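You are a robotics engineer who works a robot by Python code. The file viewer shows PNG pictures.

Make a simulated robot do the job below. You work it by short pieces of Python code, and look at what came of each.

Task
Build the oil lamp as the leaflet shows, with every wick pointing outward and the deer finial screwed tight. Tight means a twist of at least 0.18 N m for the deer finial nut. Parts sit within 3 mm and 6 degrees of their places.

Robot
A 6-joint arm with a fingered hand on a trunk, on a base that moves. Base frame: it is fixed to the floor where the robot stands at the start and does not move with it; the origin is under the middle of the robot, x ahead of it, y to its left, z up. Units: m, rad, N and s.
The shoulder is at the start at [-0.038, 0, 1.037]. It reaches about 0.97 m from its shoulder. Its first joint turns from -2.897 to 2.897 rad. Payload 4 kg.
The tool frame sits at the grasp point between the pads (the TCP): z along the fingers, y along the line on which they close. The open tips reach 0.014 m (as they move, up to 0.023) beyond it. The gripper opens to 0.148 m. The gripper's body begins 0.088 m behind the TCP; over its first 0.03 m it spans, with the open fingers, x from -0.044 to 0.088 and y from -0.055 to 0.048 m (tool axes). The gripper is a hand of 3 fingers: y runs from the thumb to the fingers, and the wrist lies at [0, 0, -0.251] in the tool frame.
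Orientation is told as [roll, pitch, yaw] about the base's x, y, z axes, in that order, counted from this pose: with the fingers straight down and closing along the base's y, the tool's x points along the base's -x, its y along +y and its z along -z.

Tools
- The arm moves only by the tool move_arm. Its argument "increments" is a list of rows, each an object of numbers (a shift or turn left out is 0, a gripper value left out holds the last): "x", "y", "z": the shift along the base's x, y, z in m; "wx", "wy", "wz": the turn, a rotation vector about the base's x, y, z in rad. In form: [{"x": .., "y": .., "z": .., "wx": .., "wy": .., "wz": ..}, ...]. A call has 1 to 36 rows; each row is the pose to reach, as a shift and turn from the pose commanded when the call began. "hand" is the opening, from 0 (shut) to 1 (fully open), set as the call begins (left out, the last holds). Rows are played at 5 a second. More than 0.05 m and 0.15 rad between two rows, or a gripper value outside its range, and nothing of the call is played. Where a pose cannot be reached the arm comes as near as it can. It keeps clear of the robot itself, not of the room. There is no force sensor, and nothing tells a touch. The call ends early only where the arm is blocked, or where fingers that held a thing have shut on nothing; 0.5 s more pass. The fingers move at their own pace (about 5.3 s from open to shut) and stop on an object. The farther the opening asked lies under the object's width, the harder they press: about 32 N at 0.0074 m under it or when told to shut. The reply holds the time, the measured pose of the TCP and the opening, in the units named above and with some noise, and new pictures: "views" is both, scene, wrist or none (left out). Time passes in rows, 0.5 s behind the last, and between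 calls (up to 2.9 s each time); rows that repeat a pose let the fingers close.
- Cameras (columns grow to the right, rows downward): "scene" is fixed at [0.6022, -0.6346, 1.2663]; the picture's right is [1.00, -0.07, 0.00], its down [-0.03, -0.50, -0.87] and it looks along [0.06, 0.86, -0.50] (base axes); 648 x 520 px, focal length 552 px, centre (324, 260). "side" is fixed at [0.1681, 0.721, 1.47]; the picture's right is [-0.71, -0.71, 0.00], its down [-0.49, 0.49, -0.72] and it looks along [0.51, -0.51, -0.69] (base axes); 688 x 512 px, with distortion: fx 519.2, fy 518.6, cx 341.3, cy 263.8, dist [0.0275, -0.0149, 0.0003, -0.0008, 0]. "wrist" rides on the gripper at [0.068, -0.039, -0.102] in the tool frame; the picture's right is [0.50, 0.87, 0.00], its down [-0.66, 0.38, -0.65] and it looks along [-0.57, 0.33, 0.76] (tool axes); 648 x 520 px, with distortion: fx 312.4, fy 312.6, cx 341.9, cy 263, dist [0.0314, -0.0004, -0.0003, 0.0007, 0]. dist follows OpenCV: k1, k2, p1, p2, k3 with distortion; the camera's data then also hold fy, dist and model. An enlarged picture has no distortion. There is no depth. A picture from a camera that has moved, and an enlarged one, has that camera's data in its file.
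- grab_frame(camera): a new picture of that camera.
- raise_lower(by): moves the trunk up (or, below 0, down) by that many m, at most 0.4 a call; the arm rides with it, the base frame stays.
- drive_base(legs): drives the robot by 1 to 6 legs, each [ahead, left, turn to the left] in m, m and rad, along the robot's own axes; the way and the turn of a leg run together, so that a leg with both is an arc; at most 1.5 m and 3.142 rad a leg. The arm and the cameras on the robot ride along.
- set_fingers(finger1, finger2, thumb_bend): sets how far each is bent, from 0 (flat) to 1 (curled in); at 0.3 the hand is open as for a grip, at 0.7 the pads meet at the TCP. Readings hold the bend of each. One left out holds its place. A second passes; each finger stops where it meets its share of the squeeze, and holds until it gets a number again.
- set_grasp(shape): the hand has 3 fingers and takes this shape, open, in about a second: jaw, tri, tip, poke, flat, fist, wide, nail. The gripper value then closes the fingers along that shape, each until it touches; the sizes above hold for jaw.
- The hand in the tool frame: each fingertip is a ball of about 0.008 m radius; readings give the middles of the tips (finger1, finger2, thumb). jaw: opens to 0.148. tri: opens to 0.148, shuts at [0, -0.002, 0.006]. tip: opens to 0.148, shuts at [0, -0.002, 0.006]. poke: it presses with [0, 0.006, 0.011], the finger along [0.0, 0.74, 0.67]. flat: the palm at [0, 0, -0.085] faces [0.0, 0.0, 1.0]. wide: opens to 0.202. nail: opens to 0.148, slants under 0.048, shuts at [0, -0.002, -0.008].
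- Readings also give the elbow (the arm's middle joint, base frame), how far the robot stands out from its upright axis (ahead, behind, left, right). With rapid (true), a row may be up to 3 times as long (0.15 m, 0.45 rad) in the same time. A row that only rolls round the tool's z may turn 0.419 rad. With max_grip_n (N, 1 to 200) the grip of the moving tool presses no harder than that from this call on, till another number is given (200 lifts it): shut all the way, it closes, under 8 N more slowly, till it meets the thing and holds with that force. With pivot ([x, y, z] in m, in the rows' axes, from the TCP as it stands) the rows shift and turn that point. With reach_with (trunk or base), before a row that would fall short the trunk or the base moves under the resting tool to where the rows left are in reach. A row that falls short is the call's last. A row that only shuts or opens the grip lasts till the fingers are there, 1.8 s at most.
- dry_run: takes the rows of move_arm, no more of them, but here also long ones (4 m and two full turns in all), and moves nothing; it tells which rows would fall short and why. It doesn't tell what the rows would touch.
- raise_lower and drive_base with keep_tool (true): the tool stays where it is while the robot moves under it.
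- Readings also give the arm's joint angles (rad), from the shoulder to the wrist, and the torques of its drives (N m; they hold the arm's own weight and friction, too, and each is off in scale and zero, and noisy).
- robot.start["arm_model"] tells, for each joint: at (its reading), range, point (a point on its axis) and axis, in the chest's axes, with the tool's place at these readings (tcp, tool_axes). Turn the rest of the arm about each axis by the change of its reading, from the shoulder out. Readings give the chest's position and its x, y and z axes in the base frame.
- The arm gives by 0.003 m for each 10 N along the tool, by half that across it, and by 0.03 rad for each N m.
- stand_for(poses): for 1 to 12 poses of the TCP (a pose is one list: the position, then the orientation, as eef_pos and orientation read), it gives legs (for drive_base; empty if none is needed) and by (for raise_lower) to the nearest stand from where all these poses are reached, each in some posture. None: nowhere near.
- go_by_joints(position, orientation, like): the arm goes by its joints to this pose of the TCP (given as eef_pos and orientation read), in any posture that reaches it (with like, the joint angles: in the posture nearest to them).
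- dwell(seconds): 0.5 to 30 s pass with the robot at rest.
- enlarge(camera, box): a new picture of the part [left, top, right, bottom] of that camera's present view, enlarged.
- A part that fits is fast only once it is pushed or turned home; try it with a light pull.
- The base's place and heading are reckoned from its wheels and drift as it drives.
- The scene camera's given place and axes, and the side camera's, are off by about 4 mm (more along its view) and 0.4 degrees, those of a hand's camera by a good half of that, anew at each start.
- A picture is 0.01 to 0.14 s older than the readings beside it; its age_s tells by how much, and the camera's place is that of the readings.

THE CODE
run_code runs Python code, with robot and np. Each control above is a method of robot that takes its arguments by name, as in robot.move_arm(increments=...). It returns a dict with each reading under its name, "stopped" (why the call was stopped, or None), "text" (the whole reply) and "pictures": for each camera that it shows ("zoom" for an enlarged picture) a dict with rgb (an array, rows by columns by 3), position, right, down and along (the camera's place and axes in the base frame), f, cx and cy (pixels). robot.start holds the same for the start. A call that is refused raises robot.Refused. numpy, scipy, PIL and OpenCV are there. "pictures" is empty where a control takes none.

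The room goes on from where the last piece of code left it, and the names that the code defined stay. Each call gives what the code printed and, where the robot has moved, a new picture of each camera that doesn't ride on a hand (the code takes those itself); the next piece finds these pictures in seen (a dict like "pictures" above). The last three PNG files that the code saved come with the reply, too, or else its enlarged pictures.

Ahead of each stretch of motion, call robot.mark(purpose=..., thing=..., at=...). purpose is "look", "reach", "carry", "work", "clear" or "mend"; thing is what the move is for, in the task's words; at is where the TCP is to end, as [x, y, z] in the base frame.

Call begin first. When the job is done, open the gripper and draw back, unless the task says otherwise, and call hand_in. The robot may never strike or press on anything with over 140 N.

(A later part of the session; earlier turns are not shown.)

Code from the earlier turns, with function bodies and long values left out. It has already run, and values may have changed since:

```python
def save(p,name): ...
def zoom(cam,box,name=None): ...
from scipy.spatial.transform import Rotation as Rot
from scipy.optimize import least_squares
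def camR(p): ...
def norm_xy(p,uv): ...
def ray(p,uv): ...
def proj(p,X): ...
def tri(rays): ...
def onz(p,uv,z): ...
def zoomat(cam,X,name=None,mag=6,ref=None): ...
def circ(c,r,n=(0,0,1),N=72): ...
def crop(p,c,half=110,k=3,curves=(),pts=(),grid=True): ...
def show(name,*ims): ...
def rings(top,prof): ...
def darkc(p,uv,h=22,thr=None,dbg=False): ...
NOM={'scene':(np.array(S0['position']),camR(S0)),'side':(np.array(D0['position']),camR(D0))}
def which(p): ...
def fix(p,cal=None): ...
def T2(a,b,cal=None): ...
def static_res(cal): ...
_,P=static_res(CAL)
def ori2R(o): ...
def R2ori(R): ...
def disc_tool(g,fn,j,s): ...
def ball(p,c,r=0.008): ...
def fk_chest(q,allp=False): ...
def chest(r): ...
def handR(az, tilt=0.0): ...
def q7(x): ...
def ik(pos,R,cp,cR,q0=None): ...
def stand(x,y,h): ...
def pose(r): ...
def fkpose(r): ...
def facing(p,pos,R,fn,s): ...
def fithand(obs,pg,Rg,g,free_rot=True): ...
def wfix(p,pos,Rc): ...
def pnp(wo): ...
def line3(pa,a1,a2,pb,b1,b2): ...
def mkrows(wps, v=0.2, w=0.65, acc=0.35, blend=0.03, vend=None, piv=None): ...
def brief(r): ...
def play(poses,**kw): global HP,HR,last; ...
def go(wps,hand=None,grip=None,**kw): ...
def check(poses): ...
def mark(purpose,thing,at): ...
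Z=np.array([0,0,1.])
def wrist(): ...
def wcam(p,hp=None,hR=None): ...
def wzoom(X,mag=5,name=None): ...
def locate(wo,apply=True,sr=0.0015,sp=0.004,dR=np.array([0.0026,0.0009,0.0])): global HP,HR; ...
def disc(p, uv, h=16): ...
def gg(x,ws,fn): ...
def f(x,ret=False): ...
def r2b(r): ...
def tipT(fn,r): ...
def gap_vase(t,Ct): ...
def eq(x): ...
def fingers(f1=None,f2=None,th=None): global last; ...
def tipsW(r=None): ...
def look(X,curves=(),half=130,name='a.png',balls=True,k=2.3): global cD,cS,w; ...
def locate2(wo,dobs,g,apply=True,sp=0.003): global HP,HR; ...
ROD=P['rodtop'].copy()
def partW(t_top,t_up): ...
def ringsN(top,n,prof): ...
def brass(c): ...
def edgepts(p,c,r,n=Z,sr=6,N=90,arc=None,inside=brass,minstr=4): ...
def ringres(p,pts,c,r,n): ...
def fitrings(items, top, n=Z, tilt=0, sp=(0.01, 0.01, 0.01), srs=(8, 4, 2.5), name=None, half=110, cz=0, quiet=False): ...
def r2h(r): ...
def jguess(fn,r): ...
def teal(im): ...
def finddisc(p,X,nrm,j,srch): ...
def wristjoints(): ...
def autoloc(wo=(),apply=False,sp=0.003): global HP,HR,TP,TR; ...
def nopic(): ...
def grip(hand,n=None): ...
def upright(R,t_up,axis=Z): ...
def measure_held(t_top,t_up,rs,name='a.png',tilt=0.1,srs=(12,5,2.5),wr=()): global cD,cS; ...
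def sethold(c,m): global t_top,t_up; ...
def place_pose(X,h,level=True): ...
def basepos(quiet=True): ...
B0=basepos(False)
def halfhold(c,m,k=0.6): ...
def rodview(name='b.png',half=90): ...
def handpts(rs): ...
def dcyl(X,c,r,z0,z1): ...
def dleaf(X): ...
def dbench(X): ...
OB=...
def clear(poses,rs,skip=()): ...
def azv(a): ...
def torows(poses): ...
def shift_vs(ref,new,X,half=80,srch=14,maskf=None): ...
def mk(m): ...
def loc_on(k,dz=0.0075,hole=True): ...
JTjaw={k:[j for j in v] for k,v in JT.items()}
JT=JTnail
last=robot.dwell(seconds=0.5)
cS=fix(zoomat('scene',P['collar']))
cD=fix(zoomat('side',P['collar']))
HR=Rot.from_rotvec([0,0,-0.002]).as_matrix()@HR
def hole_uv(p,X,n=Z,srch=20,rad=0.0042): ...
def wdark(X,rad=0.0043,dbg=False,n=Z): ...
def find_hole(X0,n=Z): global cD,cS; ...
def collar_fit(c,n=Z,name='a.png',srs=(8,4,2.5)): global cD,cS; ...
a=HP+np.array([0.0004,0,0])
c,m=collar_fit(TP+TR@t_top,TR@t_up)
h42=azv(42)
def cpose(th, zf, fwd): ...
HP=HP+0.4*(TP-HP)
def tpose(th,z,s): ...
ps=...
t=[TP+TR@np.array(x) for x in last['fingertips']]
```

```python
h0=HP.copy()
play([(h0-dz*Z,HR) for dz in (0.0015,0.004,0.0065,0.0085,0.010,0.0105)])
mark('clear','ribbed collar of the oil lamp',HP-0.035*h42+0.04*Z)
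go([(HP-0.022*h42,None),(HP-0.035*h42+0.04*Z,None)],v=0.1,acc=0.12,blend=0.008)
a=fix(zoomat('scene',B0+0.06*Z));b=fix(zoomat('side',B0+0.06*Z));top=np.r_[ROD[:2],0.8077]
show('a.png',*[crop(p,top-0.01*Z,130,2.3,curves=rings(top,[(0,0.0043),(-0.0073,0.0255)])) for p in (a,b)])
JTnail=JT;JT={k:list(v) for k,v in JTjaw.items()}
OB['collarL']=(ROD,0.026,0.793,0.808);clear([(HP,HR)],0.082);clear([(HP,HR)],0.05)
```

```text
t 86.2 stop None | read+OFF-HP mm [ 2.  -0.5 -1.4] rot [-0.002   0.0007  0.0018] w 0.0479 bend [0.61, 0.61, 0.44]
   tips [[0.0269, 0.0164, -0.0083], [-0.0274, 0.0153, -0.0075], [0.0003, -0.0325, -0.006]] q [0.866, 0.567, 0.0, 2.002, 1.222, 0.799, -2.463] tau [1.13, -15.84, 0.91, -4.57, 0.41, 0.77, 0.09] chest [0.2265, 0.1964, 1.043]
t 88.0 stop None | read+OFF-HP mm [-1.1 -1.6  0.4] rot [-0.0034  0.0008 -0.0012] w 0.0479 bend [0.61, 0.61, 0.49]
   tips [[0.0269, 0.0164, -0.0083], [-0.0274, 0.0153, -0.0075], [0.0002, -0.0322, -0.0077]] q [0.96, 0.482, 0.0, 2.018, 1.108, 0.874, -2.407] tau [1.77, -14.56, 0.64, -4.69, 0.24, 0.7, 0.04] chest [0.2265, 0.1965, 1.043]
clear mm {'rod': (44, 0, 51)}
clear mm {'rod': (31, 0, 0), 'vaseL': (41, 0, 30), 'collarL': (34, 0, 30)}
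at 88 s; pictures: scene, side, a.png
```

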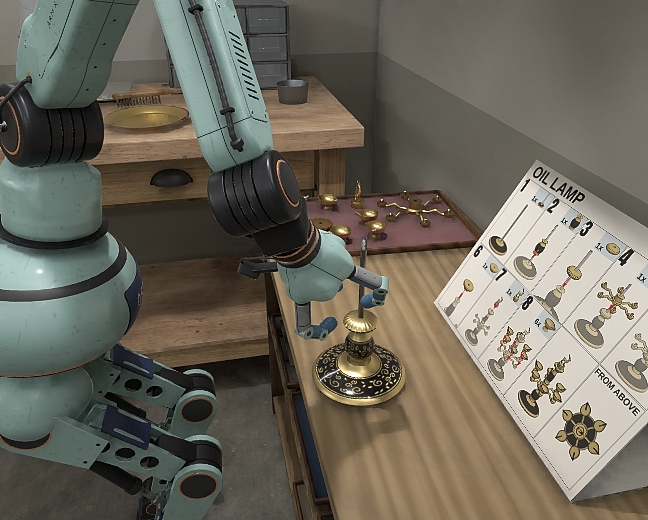

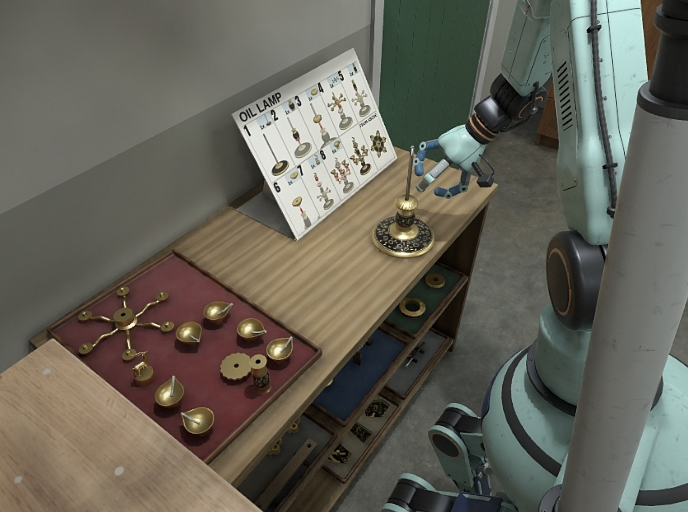

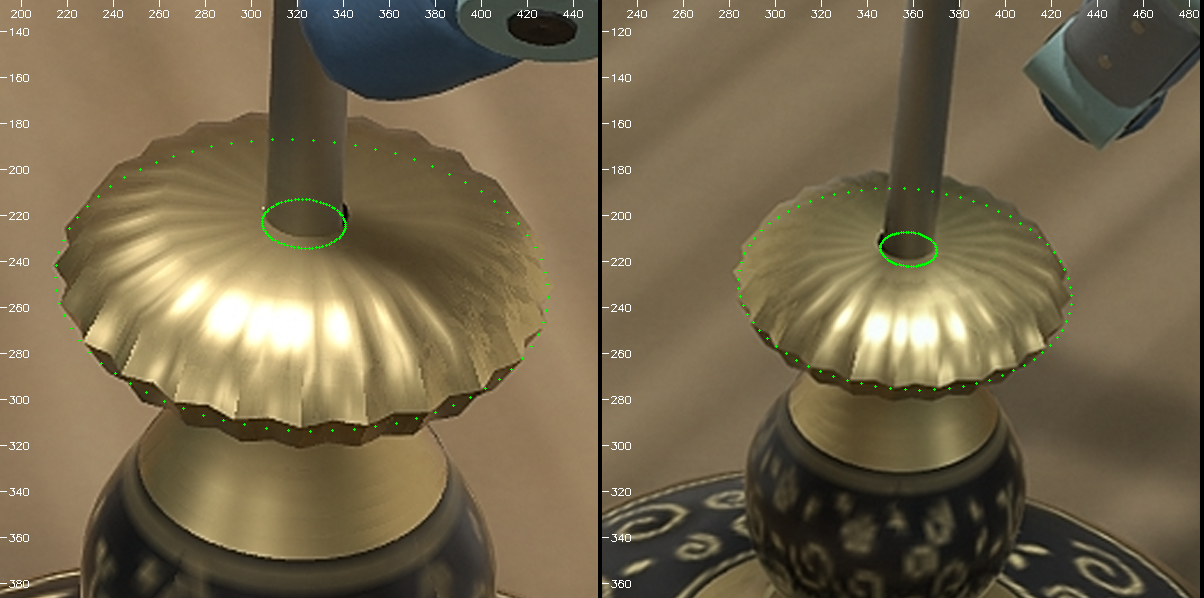

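```python
P['hub']=find_hole(P['hub'])
ph_=[(0,0.017),(-0.002,0.015),(-0.0148,0.015),(-0.0185,0.0198),(-0.027,0.0198)]
show('b.png',*[crop(p,P['hub']-0.012*Z,80,3.5,curves=rings(P['hub'],ph_)) for p in (cS,cD)])
def dishes(cs,n=Z,name=None,srs=(6,3,2),pics=None):
    o=[]
    for c in cs:
        ps_=pics or [fix(zoomat(cam,c)) for cam in ('scene','side')]
        o.append(fitrings([(p,0,0.0118,None) for p in ps_],c,n,srs=srs,name=name)[0])
    return np.array(o)
DS=dishes([P['peg%d'%i]-0.009*Z for i in range(1,7)],name='c.png');dm=DS.mean(0)
print(dm-P['hub'],np.linalg.norm(DS-dm,axis=1),np.degrees(np.arctan2(DS[:,1]-dm[1],DS[:,0]-dm[0]))%60)
Rh=handR(5.5,11);pgh=P['hub']-0.0075*Z-Rh@np.array([0,0,0.006])
wp=[(np.array([0.63,-0.02,1.0]),handR(35,24)),(np.array([0.74,0.25,0.96]),handR(15,12)),(pgh+[-0.01,-0.03,0.11],Rh),(pgh+0.06*Z,Rh),(pgh+0.025*Z,Rh)]
ps=mkrows(wp,blend=0.05,vend=0.2);clear(ps[:8],0.082);clear(ps,0.05);check(ps+[(pgh,Rh)]);print(robot.dry_run(increments=torows(ps+[(pgh,Rh)]))['text'])
```

```text
hole [0.8997 0.5628 0.7368] err mm 0.07 scores [0.62, 0.75]
fit [0.9075 0.4817 0.7188] d mm [ 0.4603  0.4927 -0.5228] axis [-0. -0.  1.] inl [(59, 63), (83, 86)]
fit [0.9739 0.5289 0.7188] d mm [ 0.1221  0.3543 -0.2722] axis [-0. -0.  1.] inl [(72, 76), (79, 81)]
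fit [0.9661 0.6101 0.7189] d mm [-0.2115  0.1156 -0.2692] axis [-0. -0.  1.] inl [(78, 80), (81, 84)]
fit [0.8919 0.644  0.7189] d mm [-0.2286  0.4983  0.3245] axis [-0. -0.  1.] inl [(70, 70), (86, 89)]
fit [0.8255 0.5967 0.7189] d mm [ 0.06    0.5969 -0.4461] axis [-0. -0.  1.] inl [(66, 74), (84, 88)]
fit [0.8332 0.5156 0.7188] d mm [ 0.1643  0.4304 -0.3687] axis [-0. -0.  1.] inl [(74, 80), (84, 87)]
[ 0.      0.     -0.0179] [0.0816 0.0816 0.0815 0.0816 0.0816 0.0816] [35.4886 35.4543 35.4164 35.488  35.4577 35.4142]
clear mm {'rod': (45, 0, 51)}
clear mm {'rod': (27, 2, 15), 'vaseL': (43, 0, 30), 'deer': (41, 25, 39), 'hub': (21, 25, 30), 'collarL': (35, 0, 30), 'bench': (49, 25, 74)}
27 rows; qmin [-0.3765 -0.0159  0.6679 -0.1774  0.6837 -2.3785  0.    ] qmax [0.981  1.1601 2.0985 1.0919 1.0327 0.5187 0.    ]
every row is in reach
fingertips at the last pose, as now bent (base frame): [[0.92, 0.597, 0.743], [0.925, 0.543, 0.743], [0.875, 0.565, 0.734]]
at 88 s; pictures: scene, side, b.png, c.png
```

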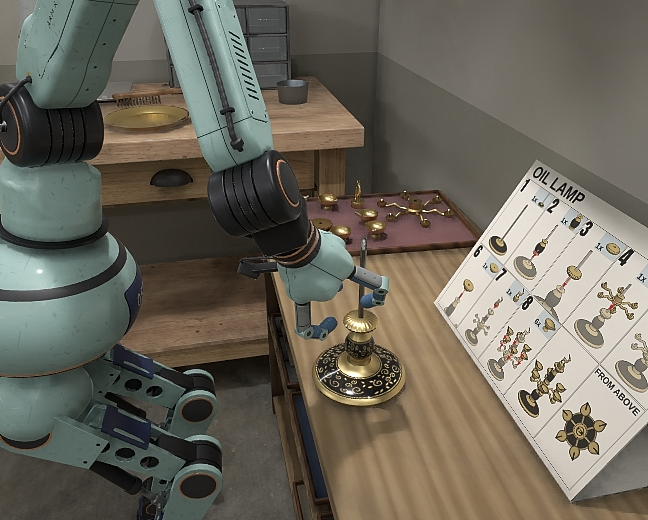

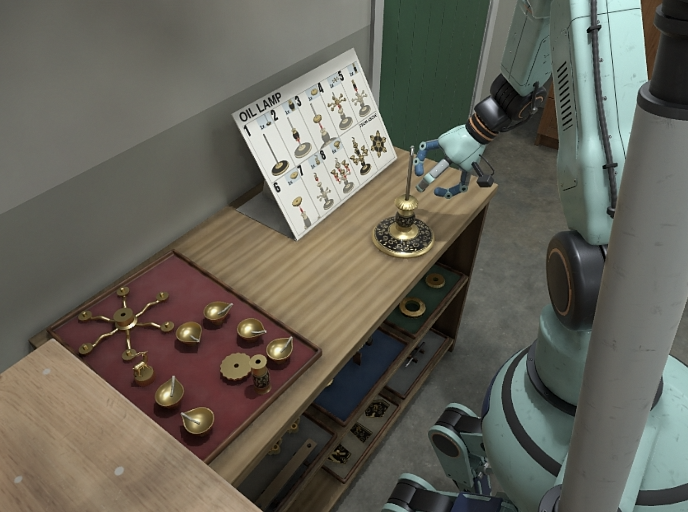

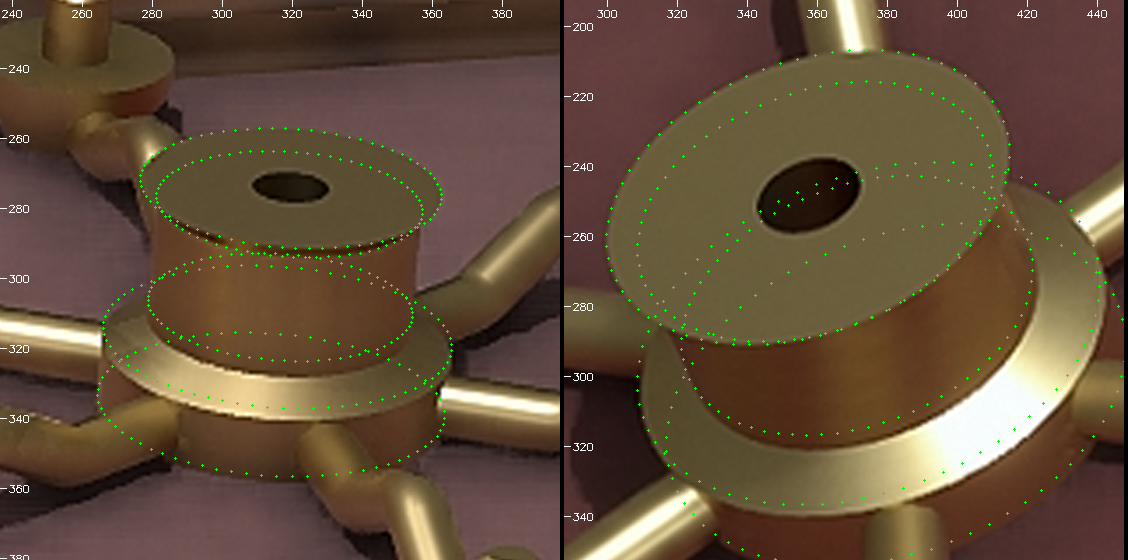

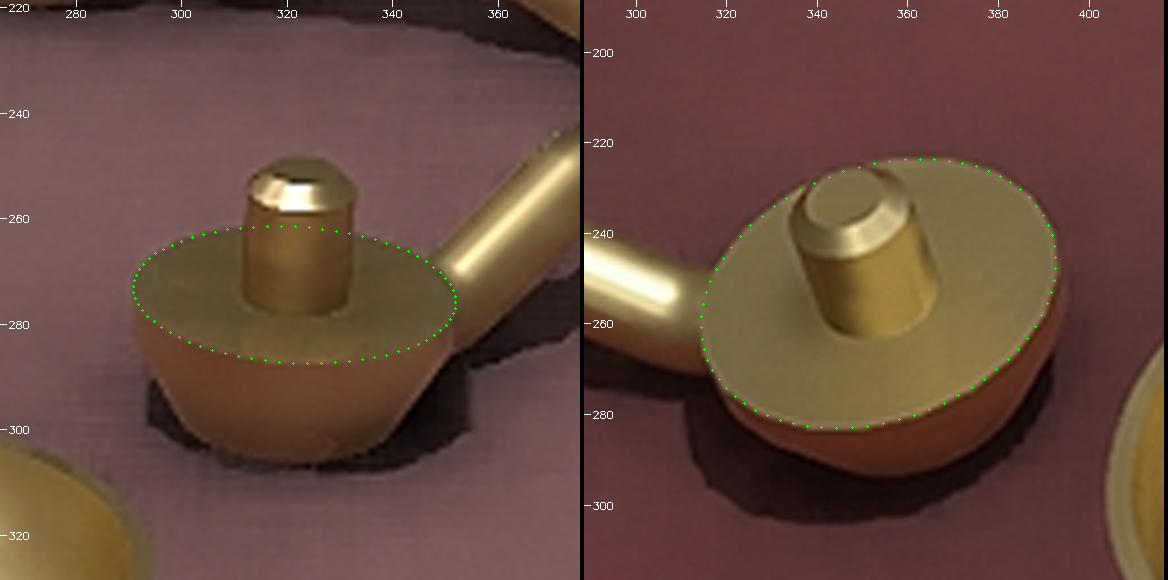

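```python
pgh=P['hub']-0.0078*Z-Rh@np.array([0,0,0.006])
mark('reach','six-arm ring of the oil lamp',pgh)
last=robot.set_grasp(shape='jaw')
play(ps,hand=r2h(0.0315),max_grip_n=22);OFF=np.array([-0.009,-0.0053,0.003])
loc_on('hub',0.0078)
look(P['hub']+0.01*Z,rings(P['hub'],[(0,0.0043),(0,0.017)]),half=150)
```

```text
t 94.6 stop None | read+OFF-HP mm [ 0.2  3.2 -0.1] rot [-0.0029 -0.0013  0.0028] w 0.047 bend [0.57, 0.57, 0.57]
   tips [[0.0271, 0.0165, 0.0057], [-0.0271, 0.016, 0.0058], [-0.0001, -0.0317, 0.0057]] q [-0.377, 1.122, 0.0, 0.674, -0.178, 1.005, 0.513] tau [-2.82, -23.48, 0.65, -6.42, -0.27, -0.4, 0.06] chest [0.2266, 0.1965, 1.043]
autoloc dp [-0.42  0.24  0.6 ] +- [0.12 0.18 0.14] drot [-0.0031 -0.0004  0.0026] ['cf20', 'cf21', 'cth0', 'cth1', 'if21'] maxres 0.9 | true-read [-8.6 -6.7  1.9]
hub in tool [-0.0002 -0.0046  0.0315] tip heights [0.7582 0.7582 0.7491]
at 95 s; pictures: scene, side, a.png
```

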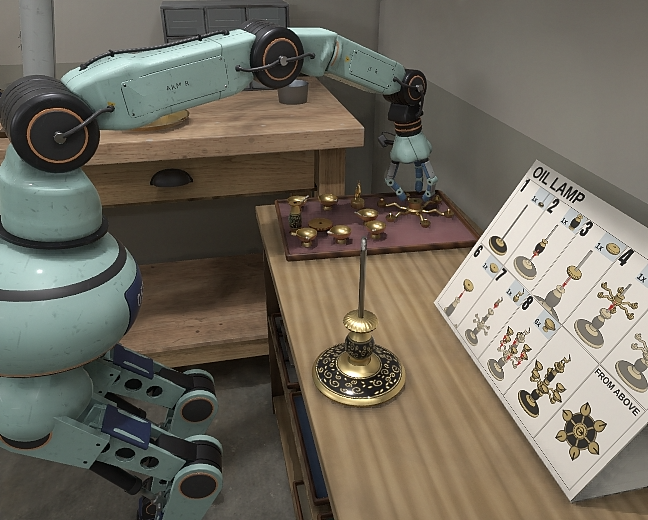

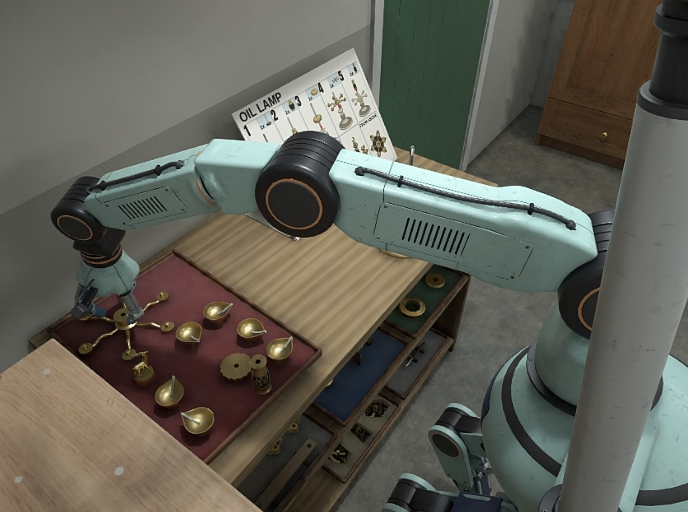

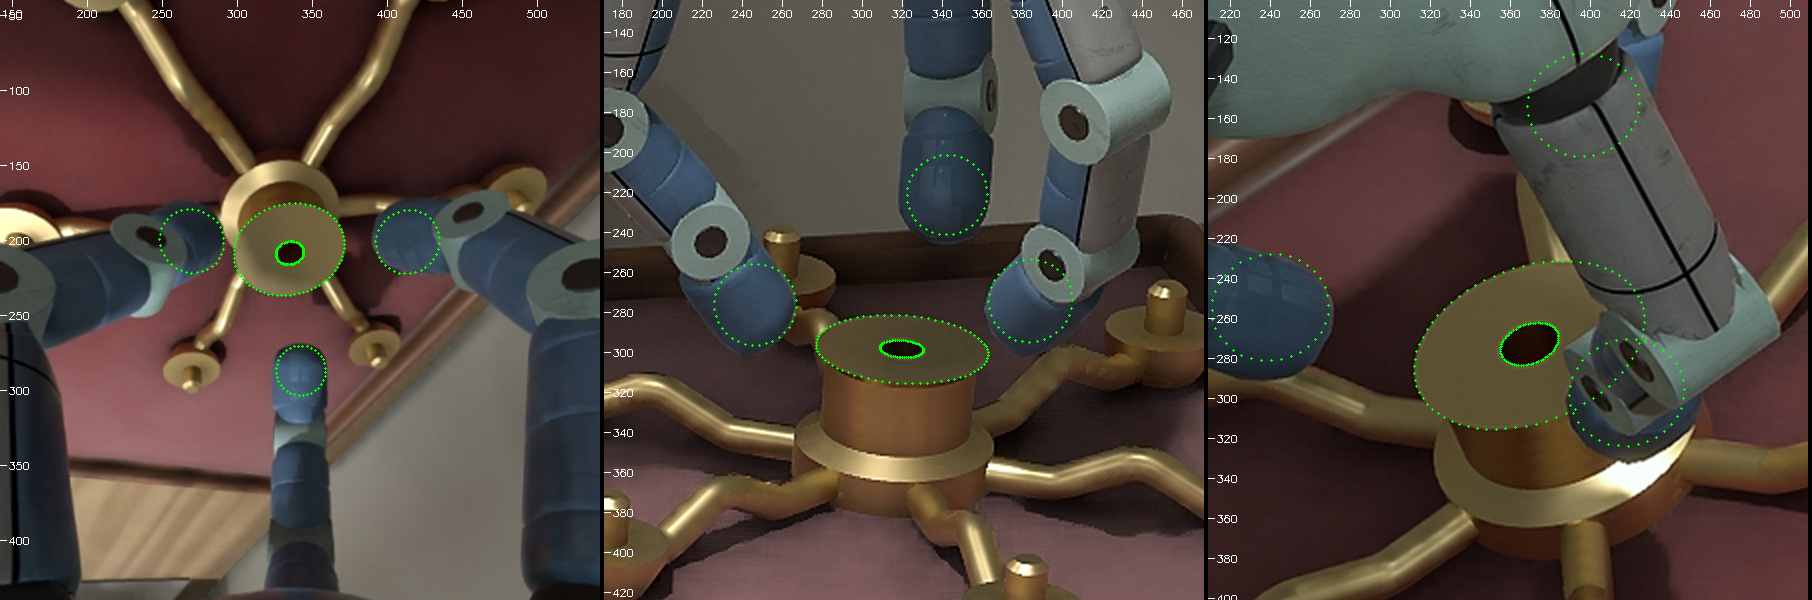

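```python
HP=HP+0.7*(TP-HP)
go([(pgh,None)],v=0.06,vend=0.08)
loc_on('hub',0.0078)
assert np.linalg.norm(TP-HP)<0.0022
grip(0,22);print([round(float(np.hypot(*t[:2])),4) for t in last['fingertips']])
autoloc();HP=HP+0.7*(TP-HP);t_top=TR.T@(P['hub']-TP);t_up=TR.T@Z;t_dish=(DS-TP)@TR
mark('carry','six-arm ring of the oil lamp',np.r_[ROD[:2],0.845])
go([(HP+0.03*Z,None)],v=0.06,acc=0.08)
def hub_fit(which=range(6),name='a.png',srs=(10,5,2.5)):
    # rigid fit of hub top and dish rims in both fixed cameras
    c0=TP+TR@t_top;ds=TP+t_dish@TR.T;n0=TR@t_up;it=[]
    for cam in ('scene','side'):
        pics=[fix(zoomat(cam,c0+o*NOM[cam][1][0]-0.01*Z)) for o in (-0.04,0.04)]
        for X,r in [(c0,0.0168)]+[(ds[i],0.0118) for i in which]:
            p=min(pics,key=lambda p:abs(proj(p,X)[0][0]-330));it.append((p,X-c0,r))
    x=np.zeros(6)
    for sr in srs:
        Q=Rot.from_rotvec(x[3:]).as_matrix();E=[edgepts(p,c0+x[:3]+Q@d,r,Q@n0,sr,N=48) for p,d,r in it]
        def f(x):
            Q=Rot.from_rotvec(x[3:]).as_matrix();return np.concatenate([ringres(p,e,c0+x[:3]+Q@d,r,Q@n0) for (p,d,r),e in zip(it,E) if len(e)])
        s=least_squares(f,x,x_scale=[1e-3]*3+[1e-2]*3,loss='soft_l1' if sr==srs[0] else 'cauchy',f_scale=0.7);x=s.x
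    Q=Rot.from_rotvec(x[3:]).as_matrix();c=c0+x[:3];m=Q@n0;D=c+(ds-c0)@Q.T
    print('hub',c,'d',x[:3]*1000,x[3:],'axis',m,'inl',int((np.abs(s.fun)<1).sum()),len(s.fun),'arm az',np.degrees(np.arctan2(*(D[0]-D[3])[[1,0]]))%60)
    if name:
        pics=[];[pics.append(i[0]) for i in it if not any(i[0] is q for q in pics)]
        ims=[crop(p,(330,260),330,0.75,curves=[circ(c+Q@d,r,m,36) for q,d,r in it if q is p],grid=False)[50:450] for p in pics];show(name,*ims)
    return c,m,D
autoloc();c,m,D=hub_fit()
```

```text
t 95.9 stop None | read+OFF-HP mm [ 2.   0.4 -1.7] rot [-0.0029 -0.0013  0.0028] w 0.047 bend [0.57, 0.57, 0.57]
   tips [[0.0271, 0.0165, 0.0057], [-0.0271, 0.016, 0.0058], [-0.0001, -0.0317, 0.0057]] q [-0.372, 1.182, 0.0, 0.63, -0.176, 0.99, 0.511] tau [-2.65, -23.78, 1.01, -6.92, -0.3, -0.3, 0.03] chest [0.2266, 0.1965, 1.043]
autoloc dp [ 1.75 -0.31 -0.62] +- [0.12 0.19 0.14] drot [-0.0032 -0.0005  0.0027] ['cf20', 'cf21', 'cth0', 'cth1', 'if21'] maxres 1.0 | true-read [-9.2 -6.   4. ]
hub in tool [ 0.0005 -0.0016  0.0051] tip heights [0.7317 0.7317 0.7226]
t 97.4 stop None | read+OFF-HP mm [ 1.7  0.4 -1.7] rot [-0.003  -0.0003  0.0048] w 0.0332 bend [0.62, 0.63, 0.6]
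   tips [[0.0199, 0.0105, 0.0061], [-0.0193, 0.0113, 0.005], [0.0001, -0.0242, 0.0049]] q [-0.372, 1.18, 0.0, 0.634, -0.176, 0.99, 0.51] tau [-2.62, -23.48, 0.75, -6.89, -0.2, -0.28, 0.02] chest [0.2265, 0.1965, 1.043]
[0.0225, 0.0224, 0.0242]
autoloc dp [ 1.09 -0.41 -0.84] +- [0.13 0.16 0.15] drot [-0.0031  0.0002  0.0044] ['cf20', 'cf21', 'cth0', 'cth1', 'if11', 'if21'] maxres 1.8 | true-read [-9.6 -6.1  3.8]
t 99.1 stop None | read+OFF-HP mm [ 1.   0.1 -0.7] rot [-0.0029 -0.0013  0.0048] w 0.0325 bend [0.62, 0.63, 0.6]
   tips [[0.0194, 0.0119, 0.0062], [-0.0193, 0.0113, 0.005], [0.0004, -0.0242, 0.0056]] q [-0.375, 1.126, 0.0, 0.66, -0.175, 1.016, 0.51] tau [-2.6, -24.93, 0.79, -8.23, -0.19, -0.42, -0.01] chest [0.2267, 0.1966, 1.043]
autoloc dp [ 0.54 -0.21 -1.04] +- [0.13 0.16 0.14] drot [-0.003  -0.0006  0.0045] ['cf20', 'cf21', 'cth0', 'cth1', 'if11', 'if21'] maxres 1.8 | true-read [-9.5 -5.6  2.6]
hub [0.9001 0.5628 0.7658] d [ 0.2304  0.1037 -0.1844] [-0.002  -0.0252 -0.0052] axis [-0.026   0.002   0.9997] inl 471 514 arm az 35.191879739365106
at 99 s; pictures: scene, side, a.png
```

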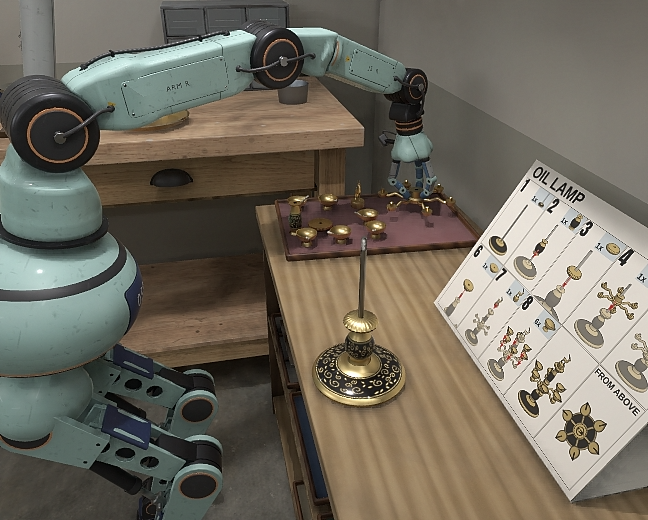

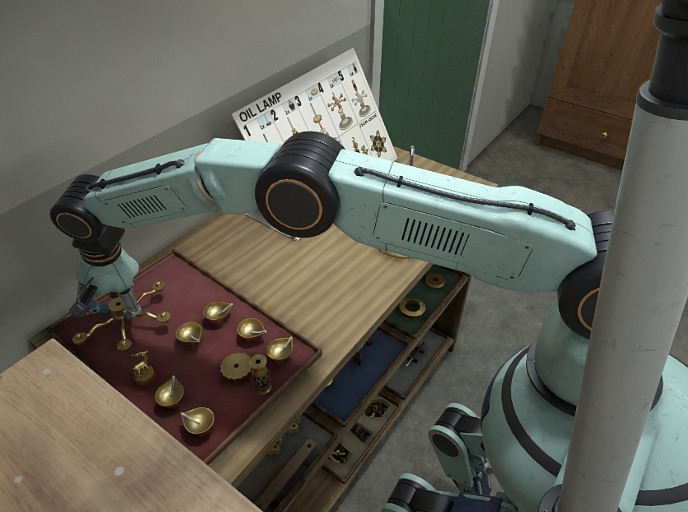

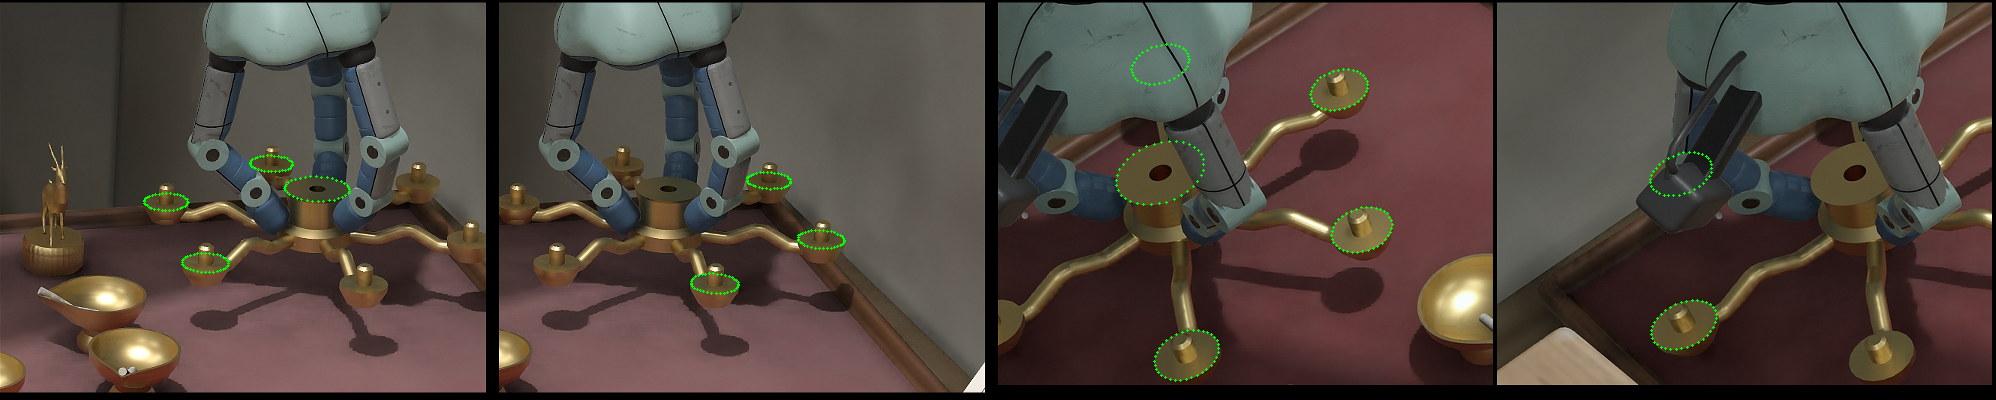

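```python
HP=TP.copy();HR=TR.copy();sethold(c,m);t_dish=(D-HP)@HR;HH=0.0275
Rl=upright(Rot.from_euler('z',np.radians(9)).as_matrix()@HR,t_up)
ph=ROD+(0.005+HH)*Z-Rl@t_top+np.array([0,-0.0015,-0.001])
ps=mkrows([(HP+[-0.003,-0.03,0.09],upright(HR,t_up)),(ph+[0.06,0.17,0.03],Rl),(ph+0.025*Z,Rl),(ph,Rl)],v=0.2,blend=0.06,vend=0.12,acc=0.22);check(ps)
for p_,R_ in ps:
    cc=p_+R_@t_top;ring=circ(cc-HH*Z,0.094)
    if np.hypot(*(cc-ROD)[:2])<0.16: print(round(np.hypot(*(cc-ROD)[:2]),3),round(cc[2]-HH-ROD[2],3),round(dleaf(ring).min(),3),end=' | ')
play(ps);OFF=np.array([-0.008,-0.0037,0.0012]);del OB['hub']
autoloc();c,m,D=hub_fit();print('bottom-rod mm',(c-HH*m-ROD)*1000)
```

```text
24 rows; qmin [-0.3735  0.1219  0.6697 -0.1741  0.8285 -0.9586  0.    ] qmax [0.6917 1.1139 1.8654 0.3113 1.0619 0.5065 0.    ]
0.134 0.032 0.152 | 0.097 0.032 0.166 | 0.065 0.031 0.179 | 0.038 0.03 0.19 | 0.016 0.029 0.198 | 0.001 0.026 0.202 | 0.001 0.015 0.198 | 0.001 0.007 0.194 | 0.001 0.004 0.193 | t 104.2 stop None | read+OFF-HP mm [-0.7 -0.8  2.5] rot [ 0.0036  0.0036 -0.0078] w 0.0315 bend [0.62, 0.62, 0.61]
   tips [[0.0184, 0.0129, 0.0057], [-0.0197, 0.0122, 0.0066], [0.0003, -0.0227, 0.0059]] q [0.693, 0.18, 0.0, 1.859, 0.307, 0.867, -0.951] tau [0.6, -14.83, 0.71, -6.86, 0.24, -0.29, 0.02] chest [0.2268, 0.1963, 1.043]
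autoloc dp [-0.22  2.01  0.68] +- [0.11 0.19 0.11] drot [ 0.0029  0.005  -0.0077] ['cf20', 'cf21', 'cth0', 'cth1', 'if10', 'if11', 'ith0', 'ith1'] maxres 3.7 | true-read [-8.5 -2.4  1.2]
hub [0.6976 0.0016 0.9681] d [ 1.0998 -0.0776  0.1103] [ 0.0052 -0.0019  0.014 ] axis [ 0.0031 -0.008   1.    ] inl 430 580 arm az 44.55402947582792
bottom-rod mm [0.8111 0.6444 4.7873]
at 104 s; pictures: scene, side, a.png
```

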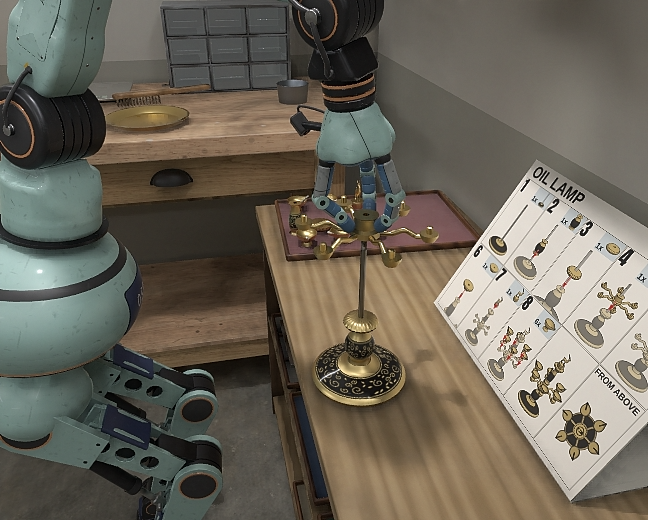

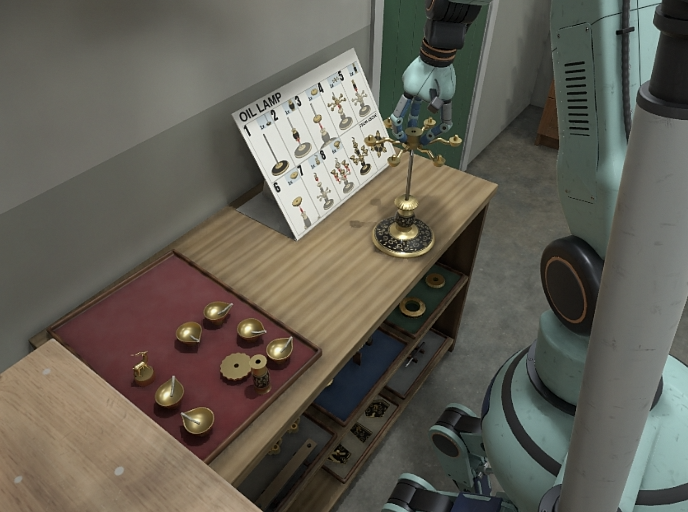

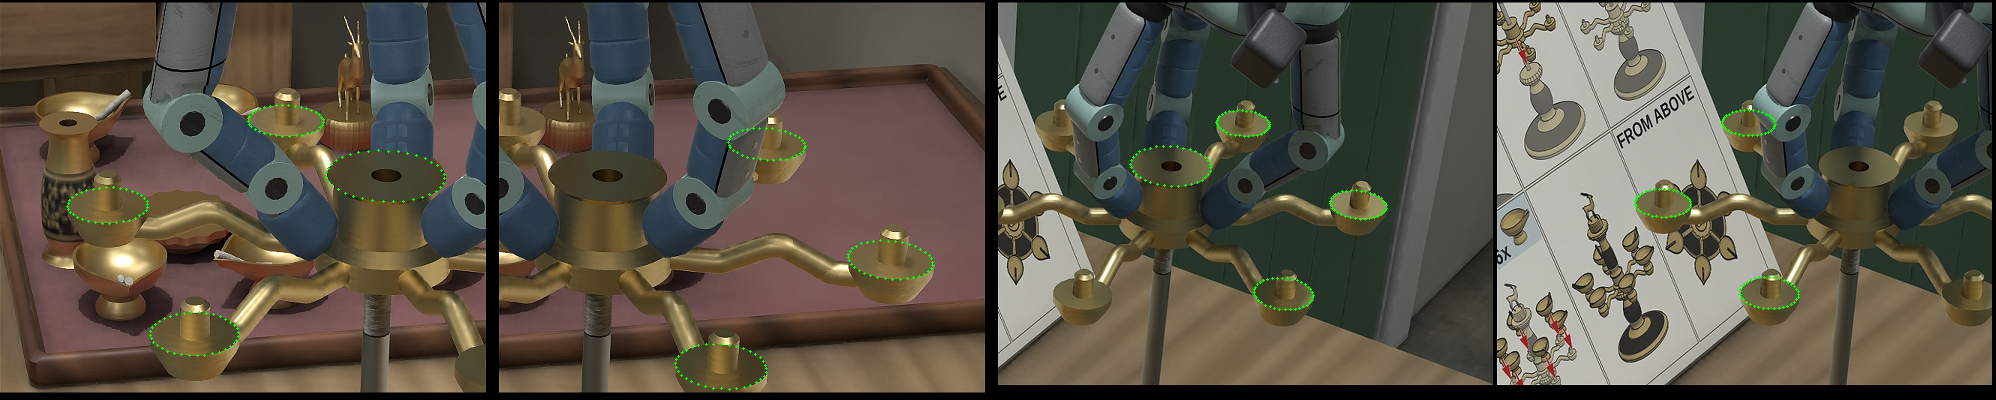

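```python
def resync(c,m):
    global HP,HR
    HP=TP.copy();HR=TR.copy();sethold(c,m)
resync(c,m);t_dish=(D-HP)@HR
off=(c-HH*m-ROD);a=HP-np.r_[0.8*off[:2],off[2]]
play([(a+dz*Z,HR) for dz in (0.0038,0.0022,0.0007,-0.0008,-0.0024,-0.004)])
autoloc();c,m,D=hub_fit(name=None);print('bottom-rod mm',(c-HH*m-ROD)*1000,'slip',(TR.T@(c-TP)-t_top)*1000,t_top,t_up);nopic()
```

```text
t 105.8 stop None | read+OFF-HP mm [-0.1 -0.   1.6] rot [-0.0001 -0.0058  0.0069] w 0.0315 bend [0.62, 0.62, 0.61]
   tips [[0.0184, 0.0129, 0.0057], [-0.019, 0.0127, 0.0067], [0.0003, -0.0224, 0.0045]] q [0.695, 0.188, 0.0, 1.874, 0.319, 0.841, -0.97] tau [0.77, -14.18, 0.68, -7.24, 0.21, -0.37, -0.03] chest [0.2267, 0.1964, 1.043]
autoloc dp [-0.11 -0.51  0.39] +- [0.11 0.18 0.11] drot [-0.0004 -0.0044  0.0065] ['cf20', 'cf21', 'cth0', 'cth1', 'if10', 'if11', 'ith0', 'ith1'] maxres 5.2 | true-read [-8.  -4.2  0. ]
hub [0.6968 0.0005 0.9596] d [-0.0297 -0.0891 -0.1043] [-0.0015 -0.007   0.0009] axis [-0.0083 -0.006   0.9999] inl 529 580 arm az 44.982099512074484
bottom-rod mm [ 0.3249 -0.5131 -3.7115] slip [-0.079  -0.0679  0.0941] [ 0.0002  0.0019 -0.0024] [-0.0029  0.1628 -0.9867]
at 106 s; pictures: scene, side, a.png
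```

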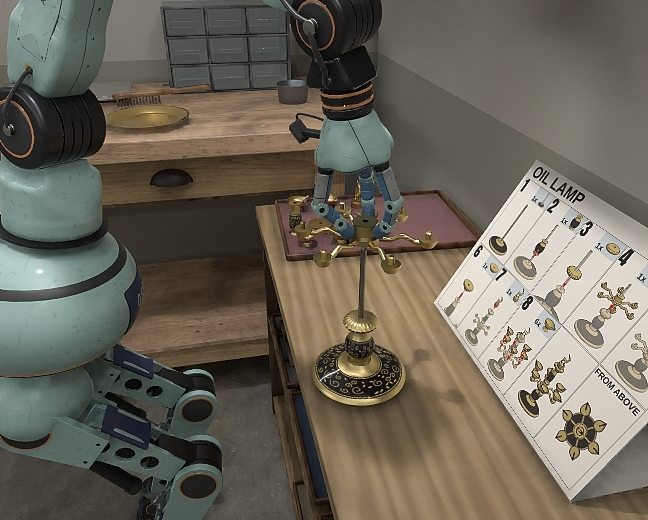

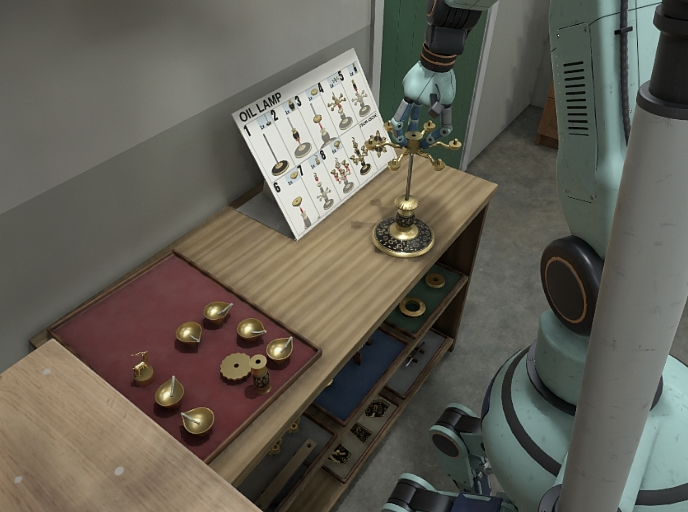

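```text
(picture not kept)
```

```python
resync(c,m);t_dish=(D-HP)@HR
L=(-0.085-t_top[2])/t_up[2];ztop=ROD[2]-L+0.001;print(L,ztop)
R_=upright(HR,t_up);a=np.r_[ROD[:2],ztop]-R_@t_top
go([(np.r_[a[:2],HP[2]-0.008],R_),(a,R_)],v=0.06,acc=0.08,vend=0.06,blend=0.004)
autoloc();c,m,D=hub_fit();print('top-rod mm',(c-ROD)*1000,'slip',(TR.T@(c-TP)-t_top)*1000,'rod tip in tool',TR.T@(ROD-TP))
```

```text
0.08372713364888983 0.8530797371870739
t 108.9 stop None | read+OFF-HP mm [-0.5  0.  -1.1] rot [-0.0018  0.0017 -0.0015] w 0.0315 bend [0.62, 0.62, 0.61]
   tips [[0.0196, 0.014, 0.0061], [-0.0176, 0.0134, 0.0061], [0.0003, -0.0224, 0.0045]] q [0.66, 0.363, 0.0, 1.965, 0.398, 0.585, -1.058] tau [0.84, -15.38, 0.66, -6.09, 0.16, -0.32, 0.01] chest [0.2267, 0.1964, 1.043]
autoloc dp [-0.23  0.27 -0.09] +- [0.15 0.17 0.12] drot [-0.0023  0.003  -0.0018] ['cf20', 'cf21', 'cth0', 'cth1', 'if10', 'if11', 'ith0', 'ith1'] maxres 7.8 | true-read [-7.7 -3.4  2.2]
hub [0.6966 0.0017 0.8532] d [0.0931 0.1899 0.206 ] [ 0.0043 -0.0064  0.0068] axis [-0.0034 -0.002   1.    ] inl 480 541 arm az 45.26776022608871
top-rod mm [ -0.13     0.461  -82.6121] slip [ 0.1602  0.1678 -0.1827] rod tip in tool [-0.0003  0.0146 -0.0841]
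at 109 s; pictures: scene, side, a.png
```

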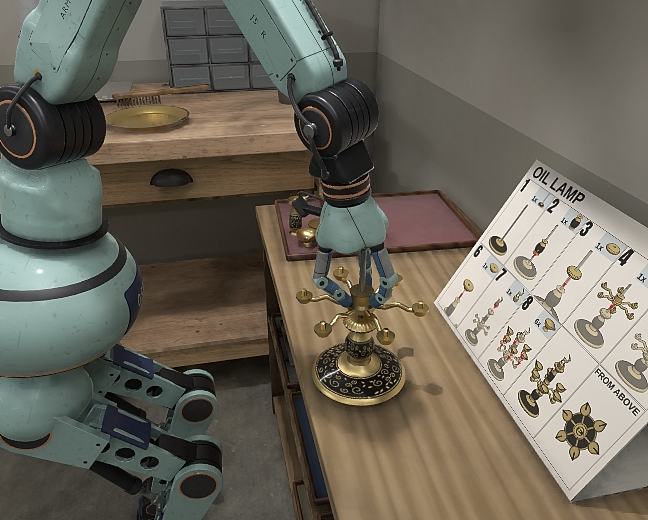

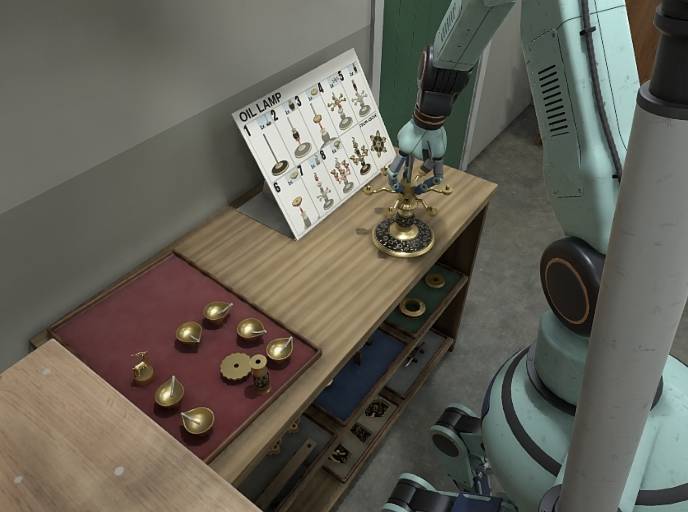

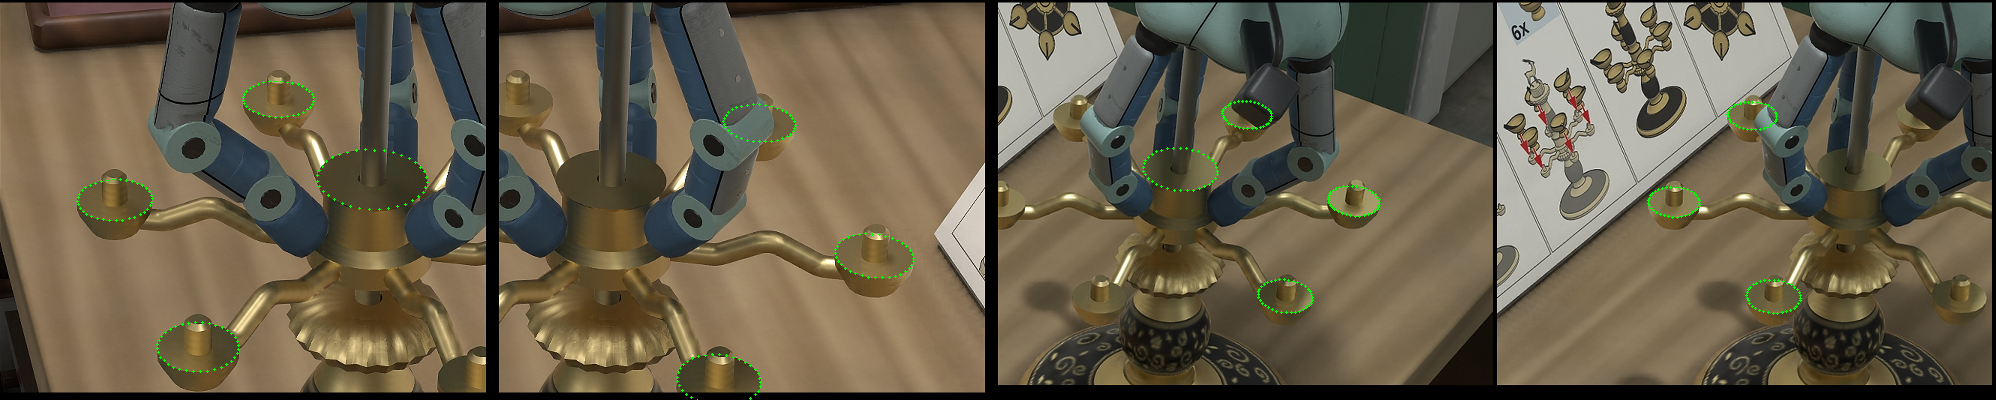

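```python
mark('clear','six-arm ring of the oil lamp',HP+0.125*Z)
h0=HP.copy()
ps=[(HP,HR),(HP,HR)]+mkrows([(h0+0.125*Z,None)],v=0.15,acc=0.2)
try: play(ps,hand=r2h(0.0295),max_grip_n=4)
except RuntimeError: pass
TP=np.r_[ROD[:2],0.8362]-TR@t_top
c,m,D=hub_fit();HUBTOP=c.copy();DISH=D.copy()
OB['hubL']=(ROD,0.02,0.808,0.837);OB['ringL']=(ROD,0.094,0.808,0.828)
Rs_=handR(42);pgs=P['slim']-0.038*Z+0.006*Z
ps=mkrows([(np.array([0.665,0.16,0.985]),handR(25,5)),(pgs+[0.003,-0.03,0.13],Rs_),(pgs+0.075*Z,Rs_),(pgs+0.05*Z,Rs_)],blend=0.06,vend=0.2);clear(ps,0.0295);check(ps)
```

```text
t 112.0 stop None | read+OFF-HP mm [ 0.4 -1.   1. ] rot [-0.0018  0.0017 -0.0015] w 0.0417 bend [0.58, 0.58, 0.59]
   tips [[0.0265, 0.0149, 0.0065], [-0.0257, 0.0143, 0.0054], [0.0007, -0.029, 0.0055]] q [0.691, 0.168, 0.0, 1.841, 0.288, 0.895, -0.935] tau [0.32, -12.99, 0.8, -6.25, 0.13, -0.21, 0.06] chest [0.2266, 0.1964, 1.043]
hub [0.6969 0.0014 0.8367] d [0.1924 0.2273 0.5213] [ 0.0028 -0.0034  0.0182] axis [-0.0004 -0.0005  1.    ] inl 537 594 arm az 45.922303017427694
clear mm {'rod': (30, 0, 30), 'slim': (10, 17, 0)}
18 rows; qmin [-0.4871 -0.0177  1.8623 -0.164   0.5497 -0.9287  0.    ] qmax [0.6743 0.4396 2.1155 0.2852 0.8885 0.0507 0.    ]
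at 112 s; pictures: scene, side, a.png
```

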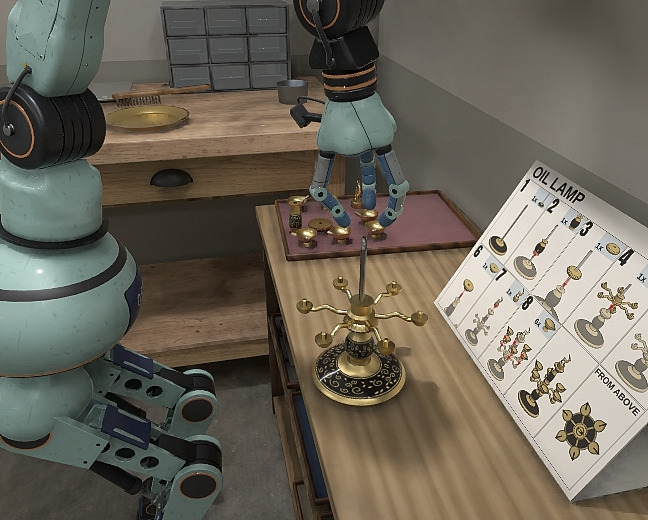

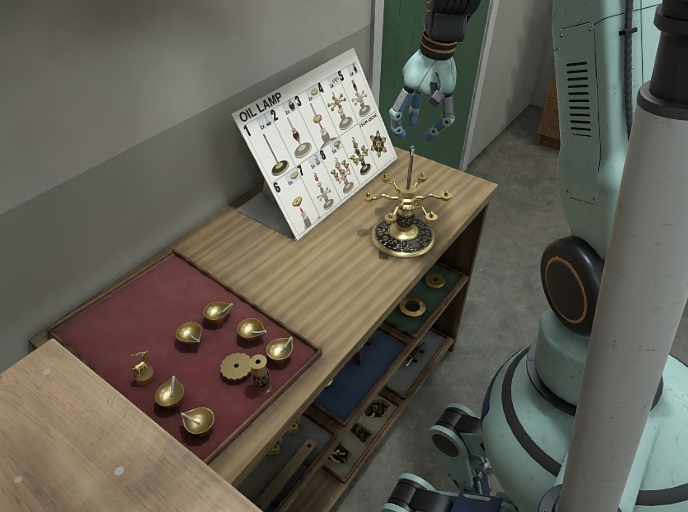

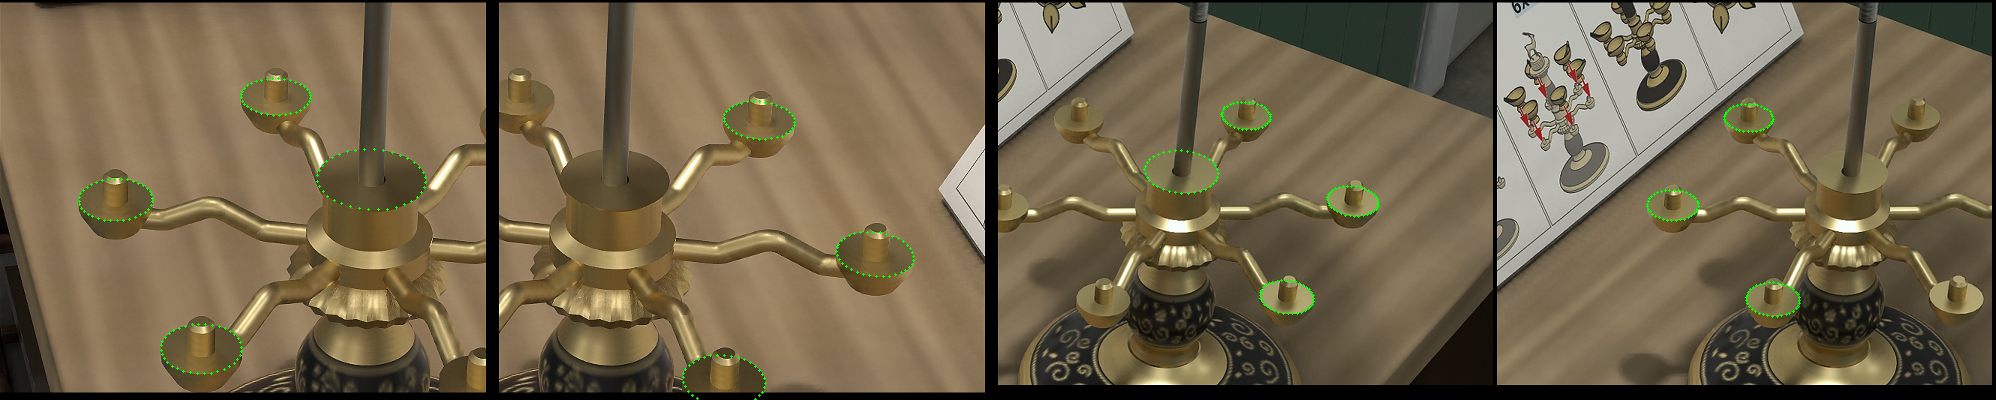

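```python
mark('reach','slim upper vase of the oil lamp',pgs)
play(ps);OFF=np.array([-0.007,-0.0053,0.0025])
loc_on('slim',0.038)
look(P['slim'],rings(P['slim'],[(0,0.0043),(0,0.0135)]),half=170)
```

```text
t 116.1 stop None | read+OFF-HP mm [ 0.5  2.6 -1.7] rot [ 0.0015  0.0013 -0.0002] w 0.0417 bend [0.58, 0.58, 0.59]
   tips [[0.0265, 0.0149, 0.0065], [-0.0257, 0.0143, 0.0054], [0.0007, -0.029, 0.0055]] q [-0.483, 0.443, 0.0, 1.99, -0.161, 0.55, 0.049] tau [-2.37, -15.38, 0.83, -4.52, -0.1, -0.11, 0.05] chest [0.2265, 0.1964, 1.043]
autoloc dp [1.48 0.38 0.12] +- [0.1  0.1  0.11] drot [ 0.0012  0.0016 -0.0008] ['cf20', 'cf21', 'cth0', 'cth1', 'if10', 'if11', 'ith0', 'ith1'] maxres 2.8 | true-read [-7.  -5.9  3. ]
slim in tool [ 0.0006 -0.0013  0.0561] tip heights [0.7923 0.7933 0.7932]
at 116 s; pictures: scene, side, a.png
```

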